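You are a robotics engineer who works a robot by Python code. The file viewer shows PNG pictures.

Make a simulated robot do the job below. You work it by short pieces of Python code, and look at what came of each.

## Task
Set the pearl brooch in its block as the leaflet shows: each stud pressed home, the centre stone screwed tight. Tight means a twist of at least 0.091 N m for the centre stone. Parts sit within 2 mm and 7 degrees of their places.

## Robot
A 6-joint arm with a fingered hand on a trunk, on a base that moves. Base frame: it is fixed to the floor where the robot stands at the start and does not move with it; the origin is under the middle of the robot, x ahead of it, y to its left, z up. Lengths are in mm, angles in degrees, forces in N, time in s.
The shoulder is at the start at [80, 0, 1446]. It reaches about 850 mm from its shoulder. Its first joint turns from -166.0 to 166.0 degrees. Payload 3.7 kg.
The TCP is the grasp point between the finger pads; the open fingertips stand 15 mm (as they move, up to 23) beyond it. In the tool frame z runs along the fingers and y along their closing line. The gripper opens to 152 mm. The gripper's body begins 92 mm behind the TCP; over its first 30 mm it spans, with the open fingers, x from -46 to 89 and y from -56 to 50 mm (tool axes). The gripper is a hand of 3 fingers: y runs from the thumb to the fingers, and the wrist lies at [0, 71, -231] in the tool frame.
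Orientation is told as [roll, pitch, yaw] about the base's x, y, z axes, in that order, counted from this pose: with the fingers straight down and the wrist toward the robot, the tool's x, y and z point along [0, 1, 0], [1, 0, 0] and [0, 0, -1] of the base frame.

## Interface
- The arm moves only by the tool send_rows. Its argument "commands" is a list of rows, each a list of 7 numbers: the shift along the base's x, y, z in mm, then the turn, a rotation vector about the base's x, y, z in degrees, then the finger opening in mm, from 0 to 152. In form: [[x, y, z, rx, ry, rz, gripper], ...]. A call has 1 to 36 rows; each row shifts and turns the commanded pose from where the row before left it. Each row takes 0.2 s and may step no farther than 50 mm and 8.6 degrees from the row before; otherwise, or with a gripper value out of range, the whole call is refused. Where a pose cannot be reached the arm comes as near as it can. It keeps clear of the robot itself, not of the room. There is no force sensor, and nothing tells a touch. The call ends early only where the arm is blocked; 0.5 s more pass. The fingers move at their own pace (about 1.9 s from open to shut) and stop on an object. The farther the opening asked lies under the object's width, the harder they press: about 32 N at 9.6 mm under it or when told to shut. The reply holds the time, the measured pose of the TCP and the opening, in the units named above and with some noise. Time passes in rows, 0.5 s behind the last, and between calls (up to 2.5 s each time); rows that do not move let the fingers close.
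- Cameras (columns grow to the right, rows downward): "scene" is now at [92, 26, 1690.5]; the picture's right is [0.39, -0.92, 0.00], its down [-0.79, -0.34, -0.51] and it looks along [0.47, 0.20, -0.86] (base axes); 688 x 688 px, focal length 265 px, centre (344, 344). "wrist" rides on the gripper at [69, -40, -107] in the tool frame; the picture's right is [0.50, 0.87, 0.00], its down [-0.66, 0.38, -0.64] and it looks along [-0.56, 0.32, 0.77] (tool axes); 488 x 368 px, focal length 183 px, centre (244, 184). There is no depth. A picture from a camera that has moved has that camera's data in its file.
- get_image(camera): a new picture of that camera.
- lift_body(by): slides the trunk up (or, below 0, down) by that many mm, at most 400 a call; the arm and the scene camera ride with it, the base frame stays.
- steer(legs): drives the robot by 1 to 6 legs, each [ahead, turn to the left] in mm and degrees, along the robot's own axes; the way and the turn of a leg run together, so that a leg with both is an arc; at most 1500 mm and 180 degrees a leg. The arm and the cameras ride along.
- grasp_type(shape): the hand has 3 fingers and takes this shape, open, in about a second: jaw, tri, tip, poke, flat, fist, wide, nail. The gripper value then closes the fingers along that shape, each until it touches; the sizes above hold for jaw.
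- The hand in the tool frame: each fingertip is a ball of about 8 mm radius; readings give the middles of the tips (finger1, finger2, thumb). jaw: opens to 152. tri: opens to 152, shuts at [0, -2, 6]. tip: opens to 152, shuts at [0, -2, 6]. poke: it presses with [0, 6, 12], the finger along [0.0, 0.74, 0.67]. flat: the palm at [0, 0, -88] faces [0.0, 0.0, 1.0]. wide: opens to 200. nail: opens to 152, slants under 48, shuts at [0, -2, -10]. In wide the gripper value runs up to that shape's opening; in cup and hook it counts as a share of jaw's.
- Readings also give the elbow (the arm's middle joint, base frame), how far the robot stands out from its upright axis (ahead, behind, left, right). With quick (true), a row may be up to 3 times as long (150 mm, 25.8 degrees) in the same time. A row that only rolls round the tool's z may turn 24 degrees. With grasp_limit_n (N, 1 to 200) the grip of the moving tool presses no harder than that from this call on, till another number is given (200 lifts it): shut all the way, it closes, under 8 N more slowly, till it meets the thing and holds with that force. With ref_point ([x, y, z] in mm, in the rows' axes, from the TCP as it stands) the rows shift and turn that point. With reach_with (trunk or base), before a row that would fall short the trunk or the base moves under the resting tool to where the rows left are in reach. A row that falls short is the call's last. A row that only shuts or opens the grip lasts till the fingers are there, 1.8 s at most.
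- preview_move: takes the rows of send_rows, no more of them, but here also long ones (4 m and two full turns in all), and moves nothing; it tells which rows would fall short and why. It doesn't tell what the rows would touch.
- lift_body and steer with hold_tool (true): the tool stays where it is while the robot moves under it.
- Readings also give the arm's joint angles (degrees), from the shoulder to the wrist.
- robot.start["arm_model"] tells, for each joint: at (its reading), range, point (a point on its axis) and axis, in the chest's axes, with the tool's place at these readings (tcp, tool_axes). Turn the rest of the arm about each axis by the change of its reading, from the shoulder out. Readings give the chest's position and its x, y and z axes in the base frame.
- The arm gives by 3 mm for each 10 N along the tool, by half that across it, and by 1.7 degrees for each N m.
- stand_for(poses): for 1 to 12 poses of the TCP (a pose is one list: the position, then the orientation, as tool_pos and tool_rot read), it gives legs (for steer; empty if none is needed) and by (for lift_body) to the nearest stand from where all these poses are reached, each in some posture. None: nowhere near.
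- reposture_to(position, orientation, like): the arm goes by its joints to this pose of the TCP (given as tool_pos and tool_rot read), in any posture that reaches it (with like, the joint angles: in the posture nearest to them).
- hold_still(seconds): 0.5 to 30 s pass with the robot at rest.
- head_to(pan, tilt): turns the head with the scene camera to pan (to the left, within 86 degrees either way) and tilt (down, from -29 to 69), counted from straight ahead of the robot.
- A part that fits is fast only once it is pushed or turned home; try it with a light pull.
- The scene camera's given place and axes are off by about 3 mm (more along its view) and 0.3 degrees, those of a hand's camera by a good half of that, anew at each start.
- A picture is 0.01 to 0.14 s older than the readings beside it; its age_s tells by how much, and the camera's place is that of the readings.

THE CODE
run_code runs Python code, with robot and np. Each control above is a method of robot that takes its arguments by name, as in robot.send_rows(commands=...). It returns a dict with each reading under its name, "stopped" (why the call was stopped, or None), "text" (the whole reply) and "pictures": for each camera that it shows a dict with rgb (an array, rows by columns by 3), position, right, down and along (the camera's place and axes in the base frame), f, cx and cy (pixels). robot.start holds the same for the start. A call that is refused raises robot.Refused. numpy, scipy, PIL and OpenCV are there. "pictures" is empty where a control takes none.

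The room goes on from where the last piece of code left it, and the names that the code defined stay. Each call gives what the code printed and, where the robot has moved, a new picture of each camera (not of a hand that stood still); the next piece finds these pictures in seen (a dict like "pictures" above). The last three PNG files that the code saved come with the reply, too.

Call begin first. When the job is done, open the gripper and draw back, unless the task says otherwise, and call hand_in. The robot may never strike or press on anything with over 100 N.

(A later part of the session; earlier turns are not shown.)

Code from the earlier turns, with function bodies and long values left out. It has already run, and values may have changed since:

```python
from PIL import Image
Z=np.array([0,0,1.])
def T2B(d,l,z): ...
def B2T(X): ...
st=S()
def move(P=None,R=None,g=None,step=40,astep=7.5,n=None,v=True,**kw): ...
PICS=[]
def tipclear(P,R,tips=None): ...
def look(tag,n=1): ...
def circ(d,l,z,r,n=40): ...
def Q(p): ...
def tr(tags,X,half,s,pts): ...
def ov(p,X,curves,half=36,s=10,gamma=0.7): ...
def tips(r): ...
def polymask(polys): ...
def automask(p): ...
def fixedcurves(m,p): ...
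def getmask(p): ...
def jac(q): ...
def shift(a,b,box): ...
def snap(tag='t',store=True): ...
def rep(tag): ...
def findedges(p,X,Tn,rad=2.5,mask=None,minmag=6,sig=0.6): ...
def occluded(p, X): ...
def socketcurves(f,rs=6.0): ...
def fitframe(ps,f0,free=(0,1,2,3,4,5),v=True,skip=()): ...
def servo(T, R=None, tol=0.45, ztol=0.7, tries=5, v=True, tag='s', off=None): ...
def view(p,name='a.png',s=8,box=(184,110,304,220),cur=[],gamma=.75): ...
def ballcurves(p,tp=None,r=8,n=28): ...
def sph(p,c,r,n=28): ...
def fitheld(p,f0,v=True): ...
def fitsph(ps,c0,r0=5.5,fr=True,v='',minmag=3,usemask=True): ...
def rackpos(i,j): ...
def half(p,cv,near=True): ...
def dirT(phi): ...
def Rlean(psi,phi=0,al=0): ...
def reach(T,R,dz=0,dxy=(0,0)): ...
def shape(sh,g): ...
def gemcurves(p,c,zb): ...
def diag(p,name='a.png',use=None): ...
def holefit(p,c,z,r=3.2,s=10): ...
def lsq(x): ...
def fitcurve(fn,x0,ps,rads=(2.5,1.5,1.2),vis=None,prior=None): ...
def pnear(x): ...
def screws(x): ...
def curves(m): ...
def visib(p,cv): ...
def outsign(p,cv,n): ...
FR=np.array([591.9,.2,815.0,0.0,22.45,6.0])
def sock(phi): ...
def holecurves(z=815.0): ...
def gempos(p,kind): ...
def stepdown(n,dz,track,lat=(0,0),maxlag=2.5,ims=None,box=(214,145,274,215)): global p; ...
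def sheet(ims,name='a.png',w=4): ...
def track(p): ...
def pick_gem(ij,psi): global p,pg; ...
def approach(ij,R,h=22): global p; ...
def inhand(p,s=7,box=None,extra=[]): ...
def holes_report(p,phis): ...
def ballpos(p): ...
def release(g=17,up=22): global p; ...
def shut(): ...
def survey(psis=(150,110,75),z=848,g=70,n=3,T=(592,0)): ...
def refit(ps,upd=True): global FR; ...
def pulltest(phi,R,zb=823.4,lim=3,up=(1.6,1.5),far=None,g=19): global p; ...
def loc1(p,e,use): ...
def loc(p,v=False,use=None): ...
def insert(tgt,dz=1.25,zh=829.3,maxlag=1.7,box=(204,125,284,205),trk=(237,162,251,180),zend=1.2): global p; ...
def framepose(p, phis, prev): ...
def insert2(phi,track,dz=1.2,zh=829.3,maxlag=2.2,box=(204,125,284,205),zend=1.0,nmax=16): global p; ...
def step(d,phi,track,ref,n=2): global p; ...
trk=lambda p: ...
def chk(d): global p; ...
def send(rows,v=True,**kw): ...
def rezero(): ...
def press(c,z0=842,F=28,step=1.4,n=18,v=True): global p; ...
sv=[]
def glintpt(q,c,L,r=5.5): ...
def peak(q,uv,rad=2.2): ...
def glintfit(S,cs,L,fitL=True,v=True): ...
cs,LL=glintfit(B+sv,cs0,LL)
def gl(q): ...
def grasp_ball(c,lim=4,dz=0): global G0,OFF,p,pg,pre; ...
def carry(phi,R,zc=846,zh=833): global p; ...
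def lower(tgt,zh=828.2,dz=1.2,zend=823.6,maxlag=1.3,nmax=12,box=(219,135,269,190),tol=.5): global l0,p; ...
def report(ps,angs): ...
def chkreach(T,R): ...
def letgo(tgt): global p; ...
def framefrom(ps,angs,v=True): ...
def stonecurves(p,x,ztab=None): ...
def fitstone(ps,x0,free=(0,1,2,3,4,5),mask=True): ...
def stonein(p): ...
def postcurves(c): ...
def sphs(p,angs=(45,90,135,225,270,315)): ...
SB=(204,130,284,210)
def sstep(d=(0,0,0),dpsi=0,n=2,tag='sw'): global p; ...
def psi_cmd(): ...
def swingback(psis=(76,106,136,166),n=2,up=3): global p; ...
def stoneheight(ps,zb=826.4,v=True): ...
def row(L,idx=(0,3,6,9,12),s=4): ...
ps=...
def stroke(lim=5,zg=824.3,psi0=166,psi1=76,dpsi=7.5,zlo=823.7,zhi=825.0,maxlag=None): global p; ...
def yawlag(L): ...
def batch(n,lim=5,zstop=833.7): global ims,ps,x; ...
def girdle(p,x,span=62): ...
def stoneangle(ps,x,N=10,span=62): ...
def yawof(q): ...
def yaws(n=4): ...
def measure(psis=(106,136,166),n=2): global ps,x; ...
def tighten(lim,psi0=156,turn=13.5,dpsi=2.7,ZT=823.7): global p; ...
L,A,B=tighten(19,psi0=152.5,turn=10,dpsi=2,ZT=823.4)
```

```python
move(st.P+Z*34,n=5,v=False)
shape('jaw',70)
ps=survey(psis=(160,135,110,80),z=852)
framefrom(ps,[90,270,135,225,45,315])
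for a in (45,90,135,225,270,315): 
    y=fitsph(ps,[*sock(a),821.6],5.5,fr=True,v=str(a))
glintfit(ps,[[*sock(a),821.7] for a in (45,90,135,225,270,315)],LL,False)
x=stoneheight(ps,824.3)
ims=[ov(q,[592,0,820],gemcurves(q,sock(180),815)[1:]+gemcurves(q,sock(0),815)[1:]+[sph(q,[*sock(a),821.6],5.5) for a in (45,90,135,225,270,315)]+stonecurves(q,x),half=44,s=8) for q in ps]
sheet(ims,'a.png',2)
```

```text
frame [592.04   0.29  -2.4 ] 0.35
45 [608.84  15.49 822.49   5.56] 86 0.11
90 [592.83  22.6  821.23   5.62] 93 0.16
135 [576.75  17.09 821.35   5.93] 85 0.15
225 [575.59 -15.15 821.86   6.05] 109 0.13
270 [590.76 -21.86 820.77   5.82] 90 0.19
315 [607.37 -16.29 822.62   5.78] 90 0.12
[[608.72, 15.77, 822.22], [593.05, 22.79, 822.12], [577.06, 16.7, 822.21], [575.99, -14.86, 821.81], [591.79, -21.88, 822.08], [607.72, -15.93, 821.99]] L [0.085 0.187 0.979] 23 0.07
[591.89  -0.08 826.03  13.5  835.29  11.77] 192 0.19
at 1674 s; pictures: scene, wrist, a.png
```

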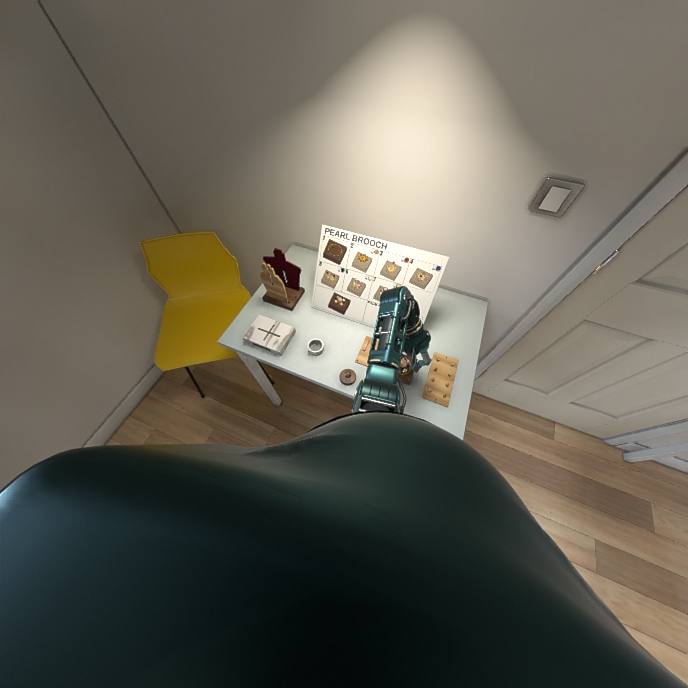

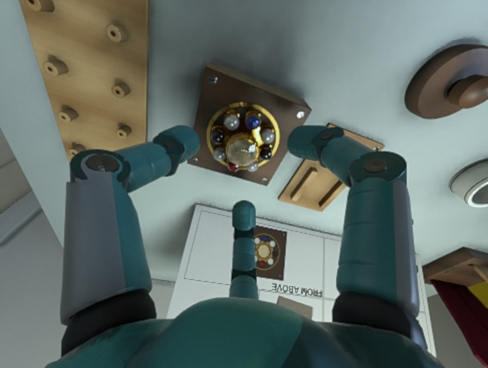

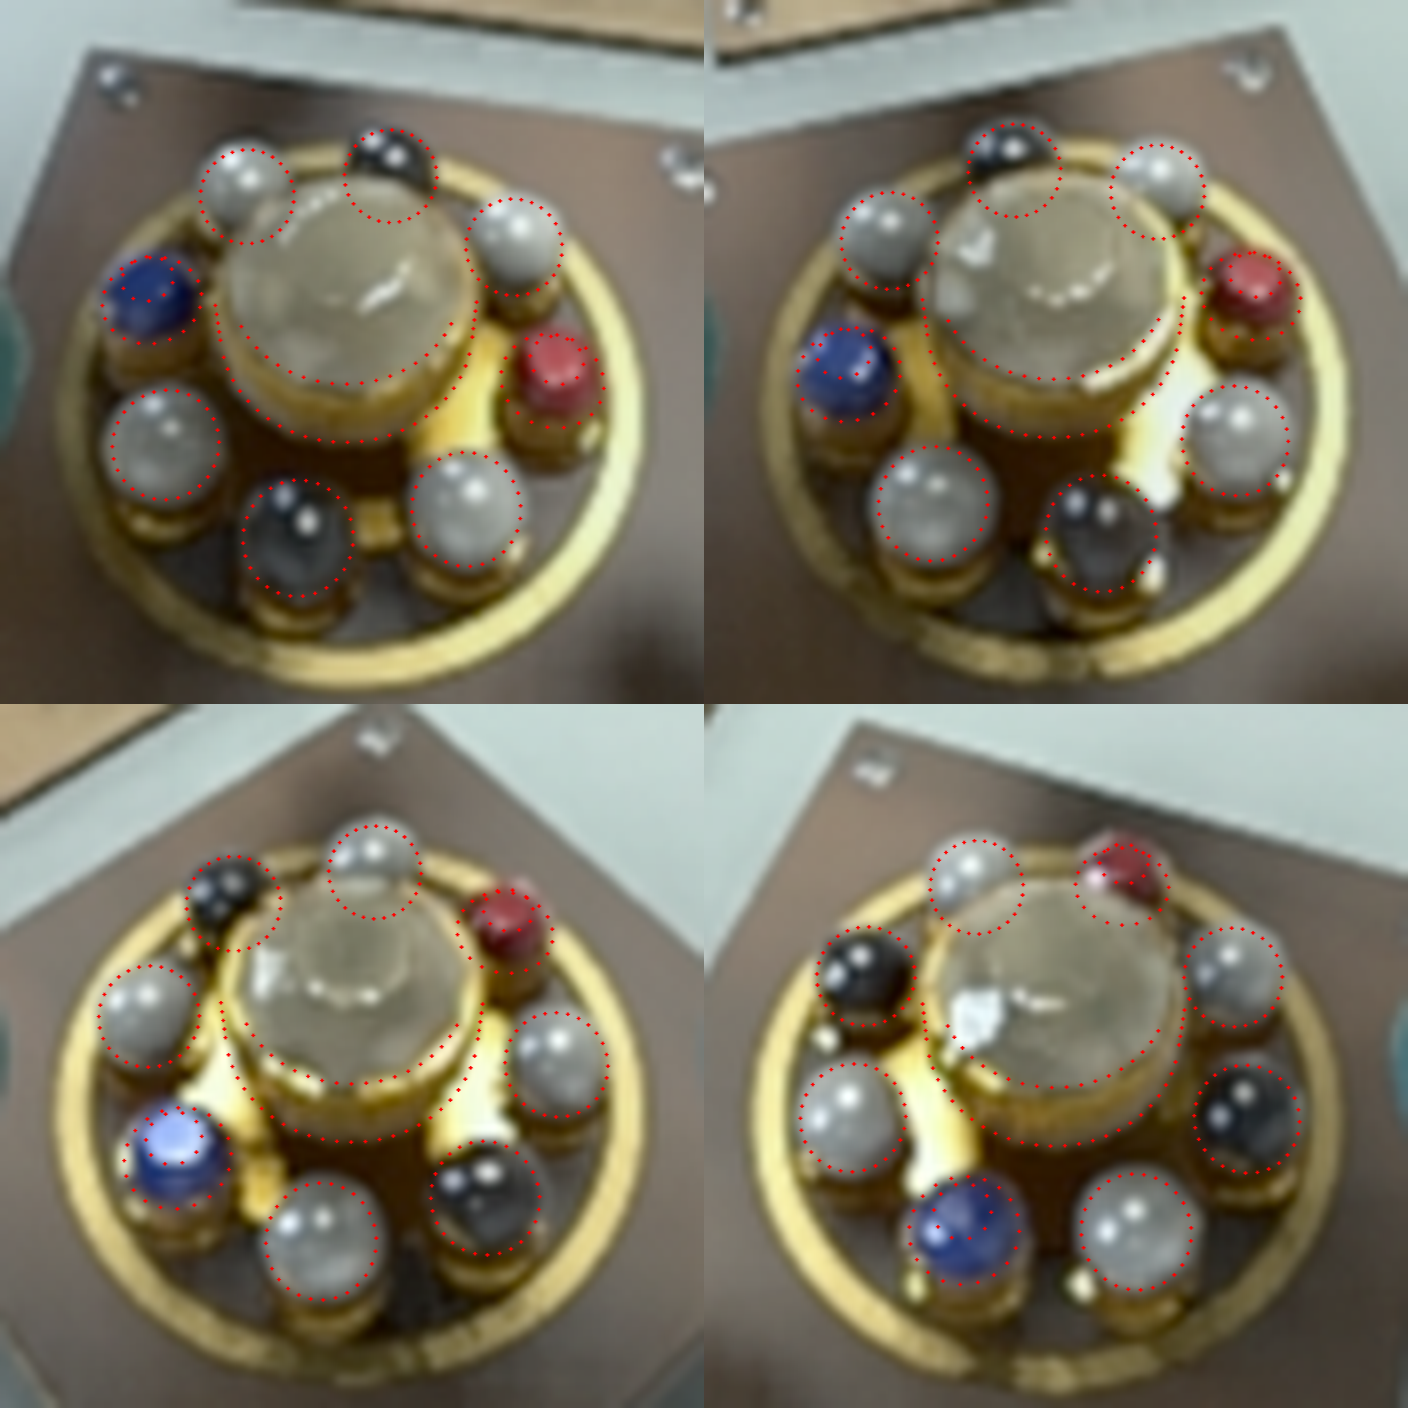

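```python
move(T2B(593,2,874),v=False);send([[0,0,0,0,0,0,100]],v=False,grasp_limit_n=200);st.last=robot.hold_still(seconds=1)
sv2=[]
for psi,al,T in ((80,42,(603,12,852)),(125,42,(597,14,852))):
    R=Rlean(psi,psi+120,al);P=T2B(*T)
    tp=np.array([B2T(P+R@np.array(t)) for t in st.last['fingertips']])
    print(psi,al,tp.round(0).tolist(),B2T(P+R@[69,-40,-107]).round(0),tipclear(P,R)[0])
    assert tp[:,2].min()>824
    move(P+Z*20,R,v=False);move(P,v=False,n=3);sv2.append(loc(look('side',4),v=True));move(P+Z*20,v=False,n=3)
x2=stoneheight(sv2,824.3)
sheet([ov(q,[592,0,824],[],half=46,s=9) for q in sv2],'a.png',2)
q=PICS[3];Image.fromarray(np.rot90(sv2[0]['rgb'],2)).resize((976,736),Image.LANCZOS).save('b.png')
```

```text
80 42 [[570.0, 52.0, 829.0], [647.0, 28.0, 886.0], [604.0, -41.0, 828.0]] [480. -33. 878.] [142. 105. 114.]
side T [603.77  11.87 859.1 ] rpy [-38.1  -19.33 109.88] vs cmd [ 0.77 -0.13  7.1 ] (220, 0.07, 139)
125 42 [[545.0, 19.0, 829.0], [617.0, 57.0, 886.0], [635.0, -23.0, 828.0]] [ 542. -105.  878.] [164. 131.  87.]
side T [597.03  14.15 860.26] rpy [-38.19 -19.4  154.68] vs cmd [0.03 0.15 8.26] (173, 0.08, 94)
[592.19   0.5  824.31  13.5  833.62  11.77] 91 0.23
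at 1688 s; pictures: scene, wrist, a.png, b.png
```

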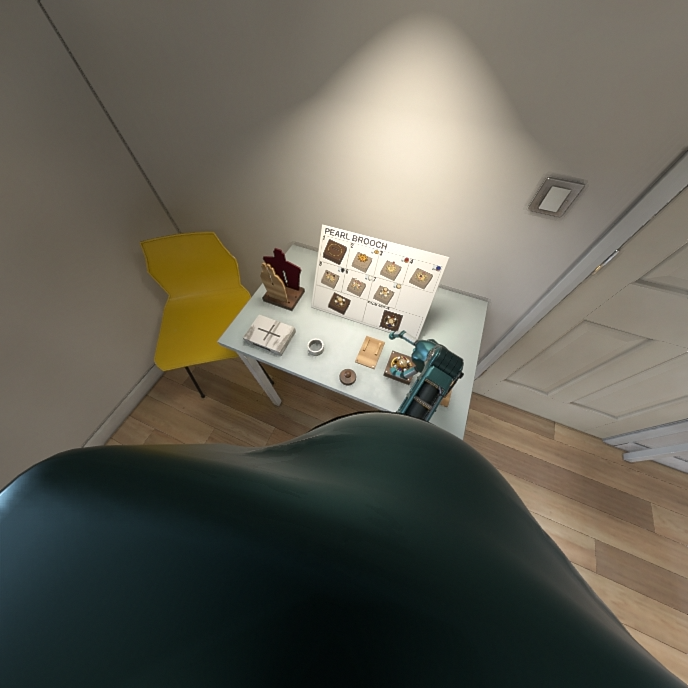

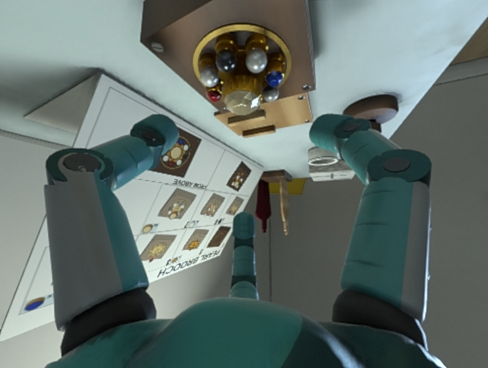

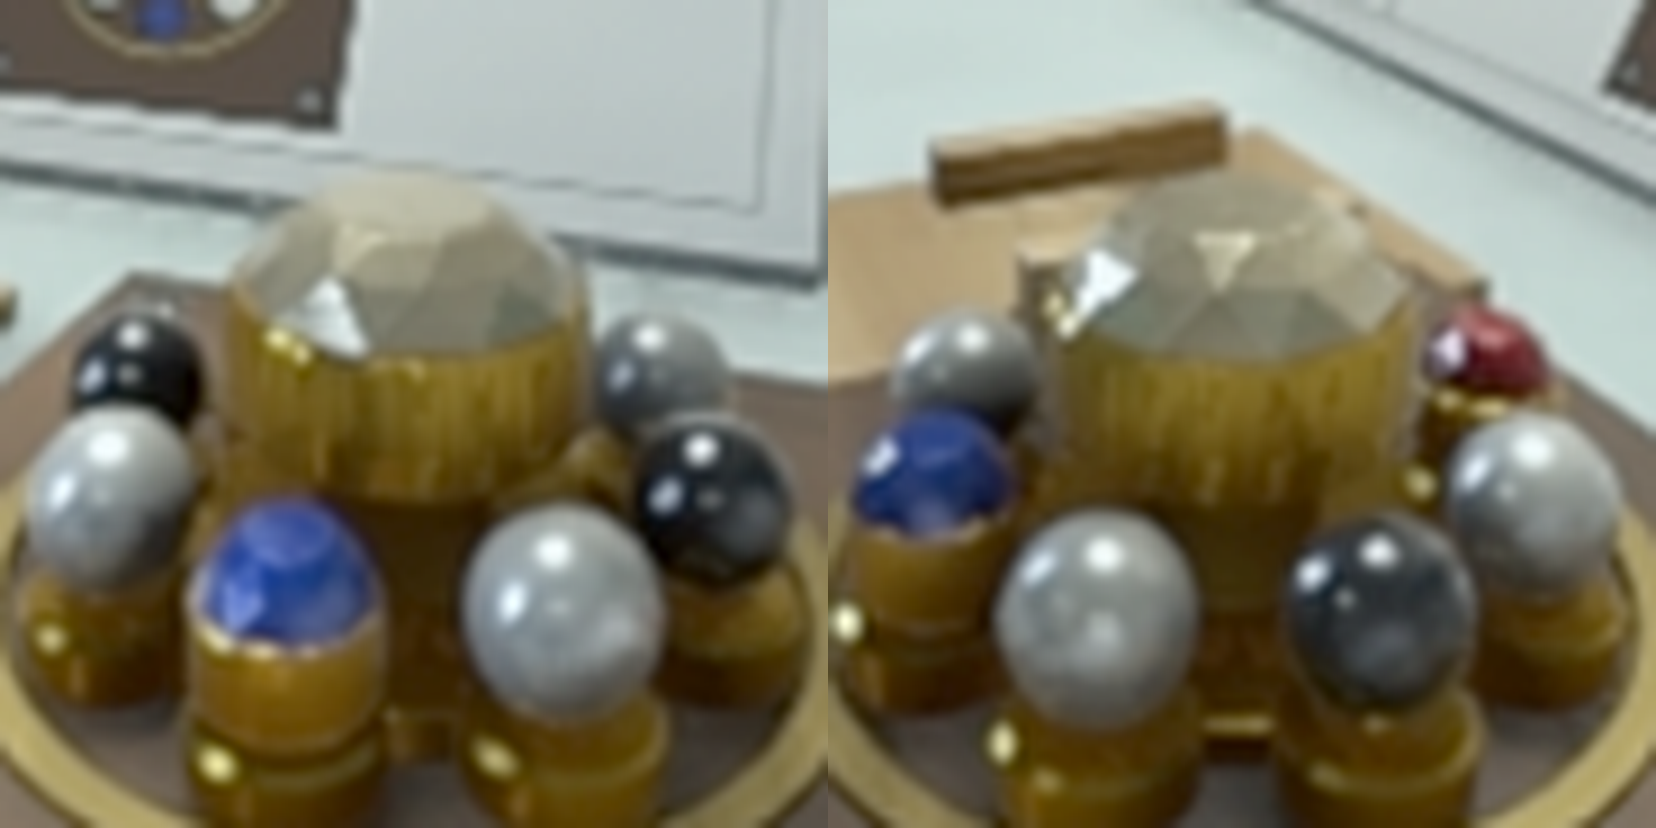

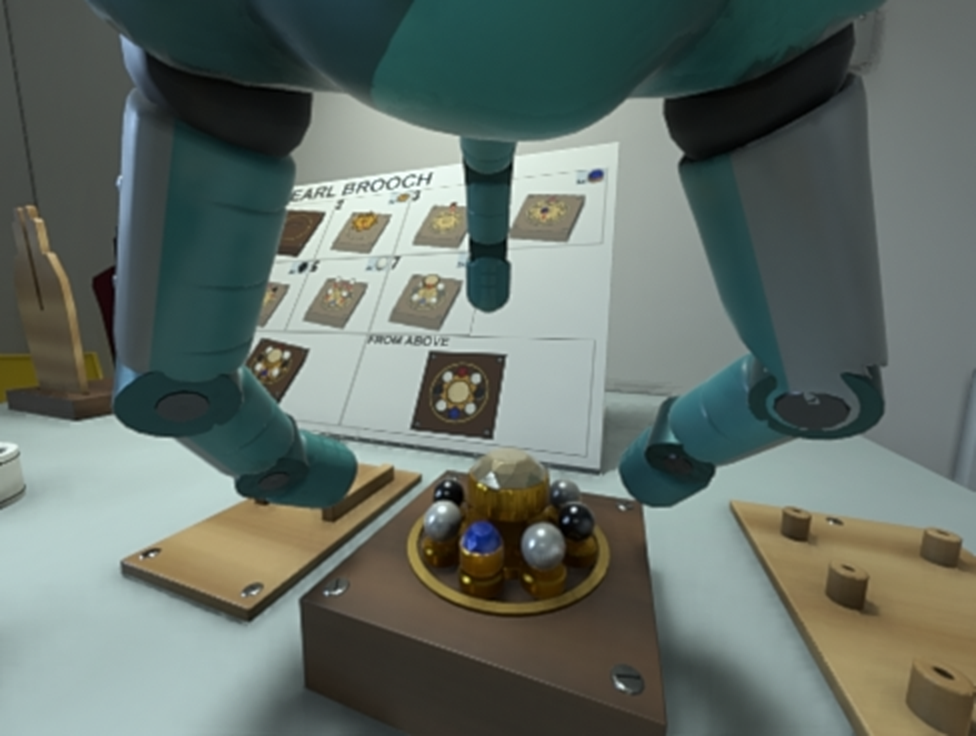

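```python
def gemov(q,c,zb=815):
    cv=[half(q,circ(*c,zb,6,28)),circ(*c,zb+7,5.5,24),circ(*c,zb+11.5,2.8,12)]
    return ov(q,[*c,821],cv,half=19,s=12,gamma=.6)
FRn=FR.copy();ims=[]
old=lambda a:np.array([592.65,-.02])+22.45*np.array([np.cos(np.radians(a+.85)),np.sin(np.radians(a+.85))])
ims=[gemov(sv[0],old(180)),gemov(sv2[0],sock(180)),gemov(sv2[1],sock(180)),gemov(sv[0],old(0)),gemov(sv2[1],sock(0)),gemov(ps[0],sock(0))]
sheet(ims,'a.png',3)
```

```text
at 1688 s; pictures: a.png
```

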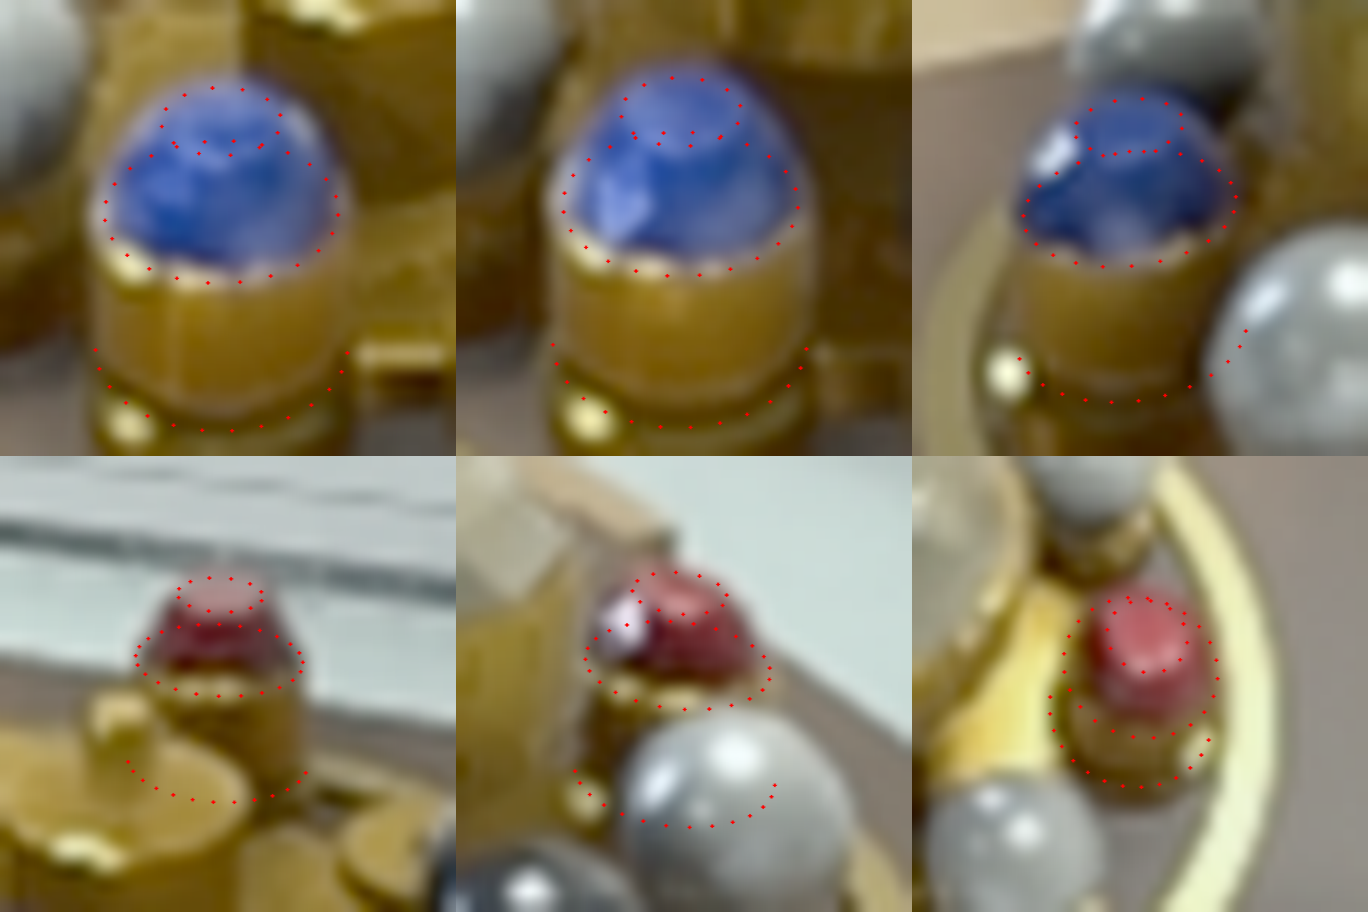

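```python
move(st.P+Z*30,v=False)
move(T2B(560,0,935),Rlean(135,255,20),v=False)
move(T2B(500,0,960),Rlean(140),v=False)
send([[0,0,0,0,0,0,152]],v=False,grasp_limit_n=200);st.last=robot.hold_still(seconds=3)
print(st.last['text'])
s1=robot.get_image(camera='scene')['pictures']['scene']
Image.fromarray(s1['rgb']).crop((200,210,500,440)).resize((1200,920),Image.LANCZOS).save('a.png')
s0=robot.start['pictures']['scene']
Image.fromarray(s0['rgb']).resize((1032,1032),Image.LANCZOS).save('b.png')
```

```text
time_s: 1694.8
tool_pos: [460.7, 195.1, 966.1]
tool_rot: [-0.1, -0.2, 162.9]
opening: 151.3
shape: jaw
fingertips: [[72.8, 42.4, 5.8], [-72.9, 42.3, 6.0], [-0.8, -85.5, 6.0]]
joint angles: [-8.4, 10.6, 0.0, 126.6, -29.8, -105.9, -148.0]
elbow: [220.3, 108.9, 1029.1]
trunk travel left (down, up): [-717.0, 123.0]
robot x, y, heading: [61.7, 25.5, 23.2]
stands out: [509.0, 268.0, 304.0, 304.0]
chest position: [64.5, 26.8, 1358.8]
chest axes: [[0.9205, 0.3907, 0.0], [-0.3907, 0.9205, 0.0], [0.0, 0.0, 1.0]]
head pan, tilt: [22.9, 59.5]
at 1695 s; pictures: scene, wrist, a.png, b.png
```

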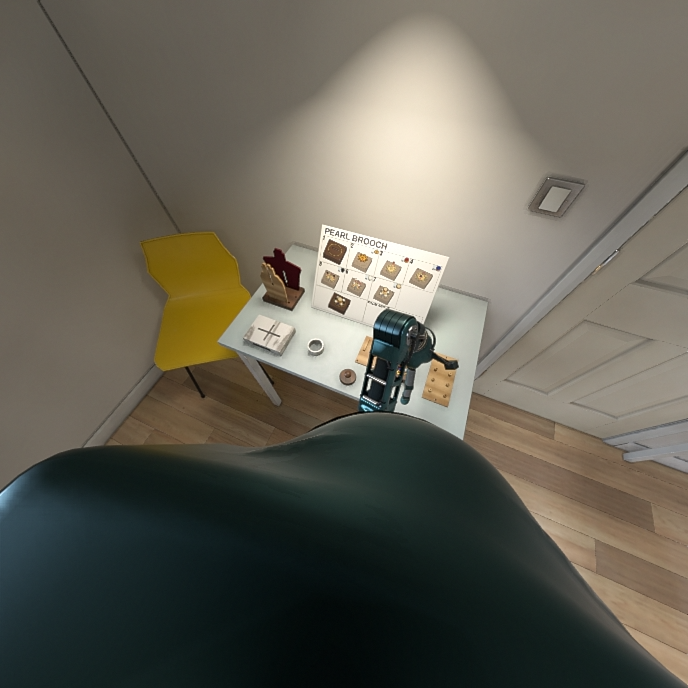

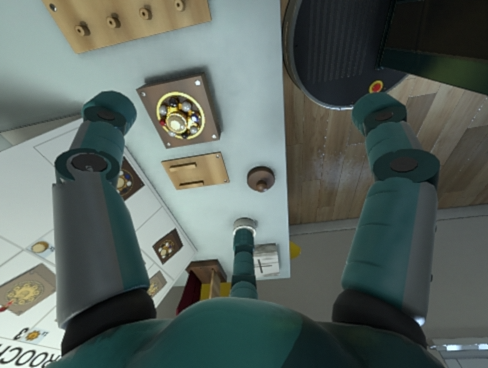

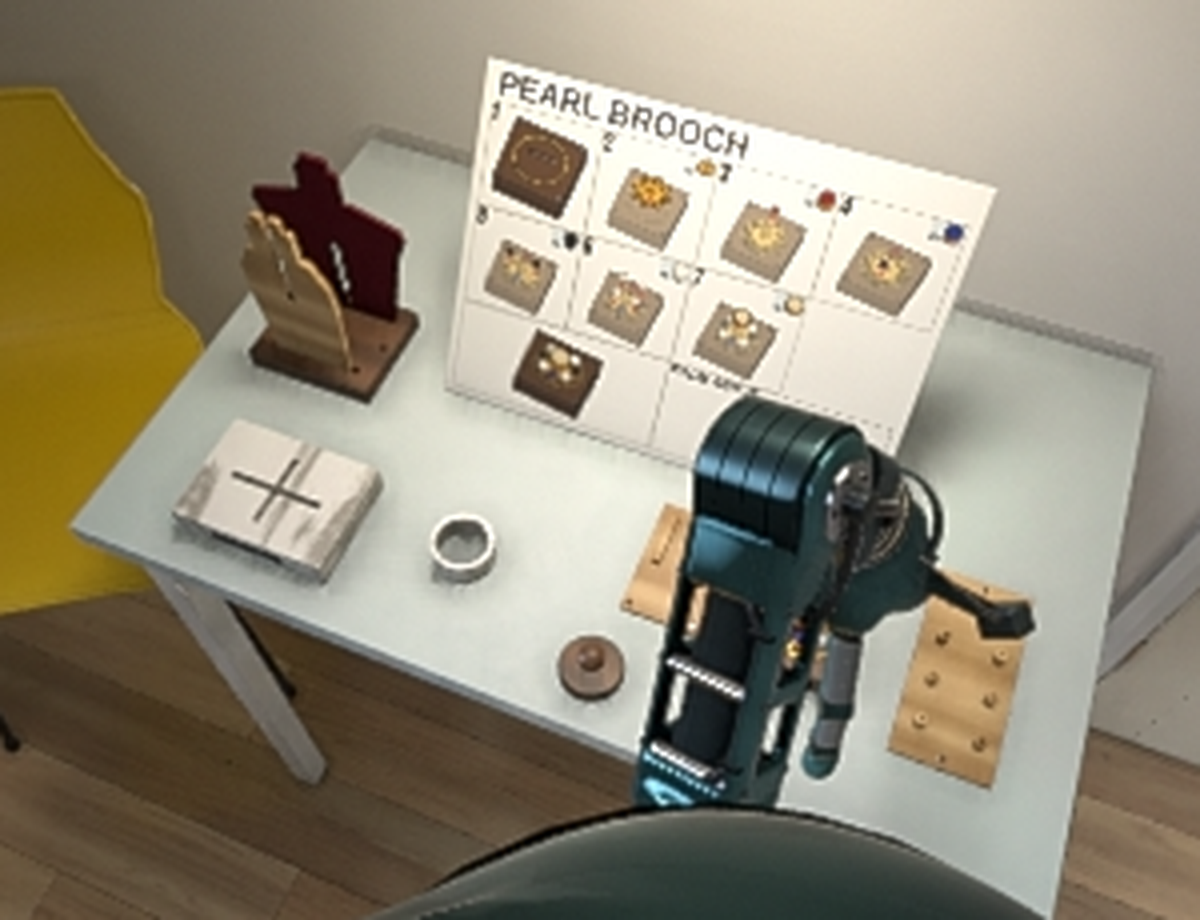

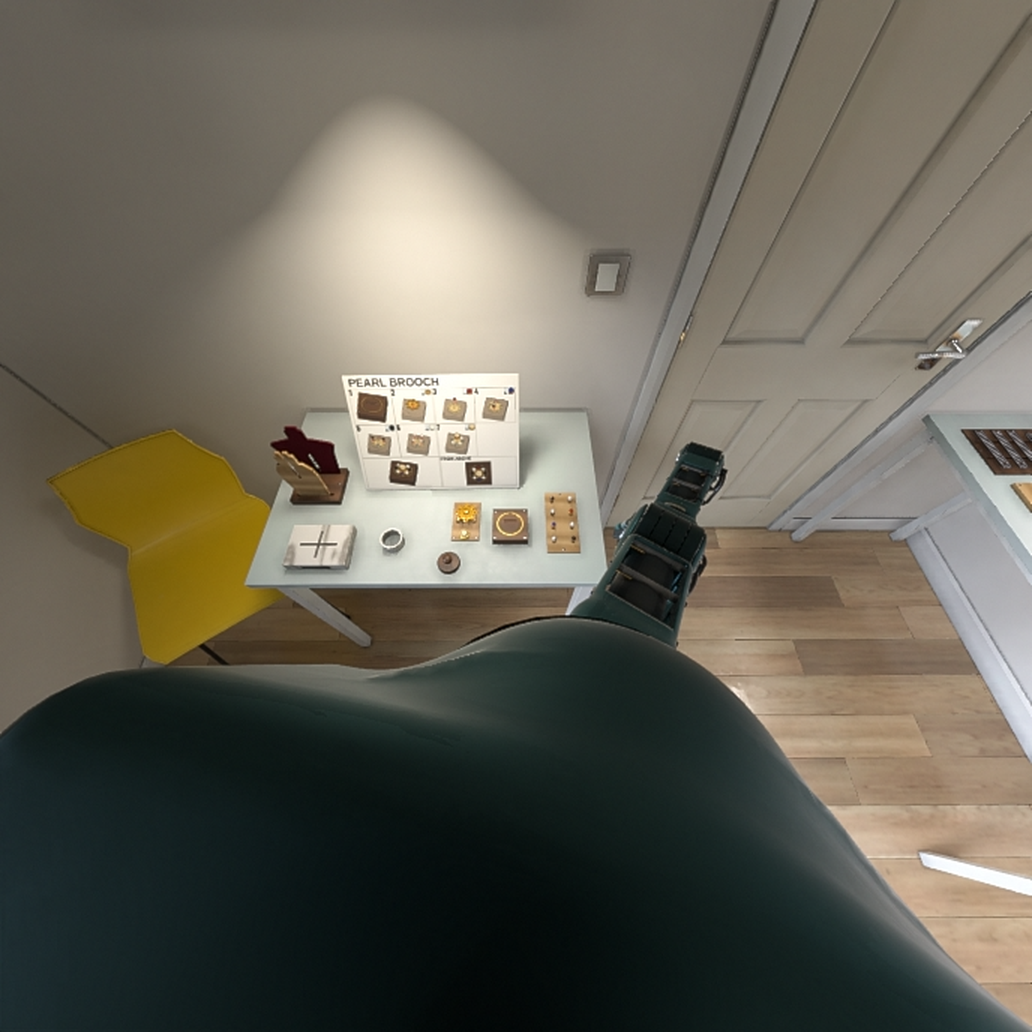

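Request:
hand_in()

```text
Handed in.
```

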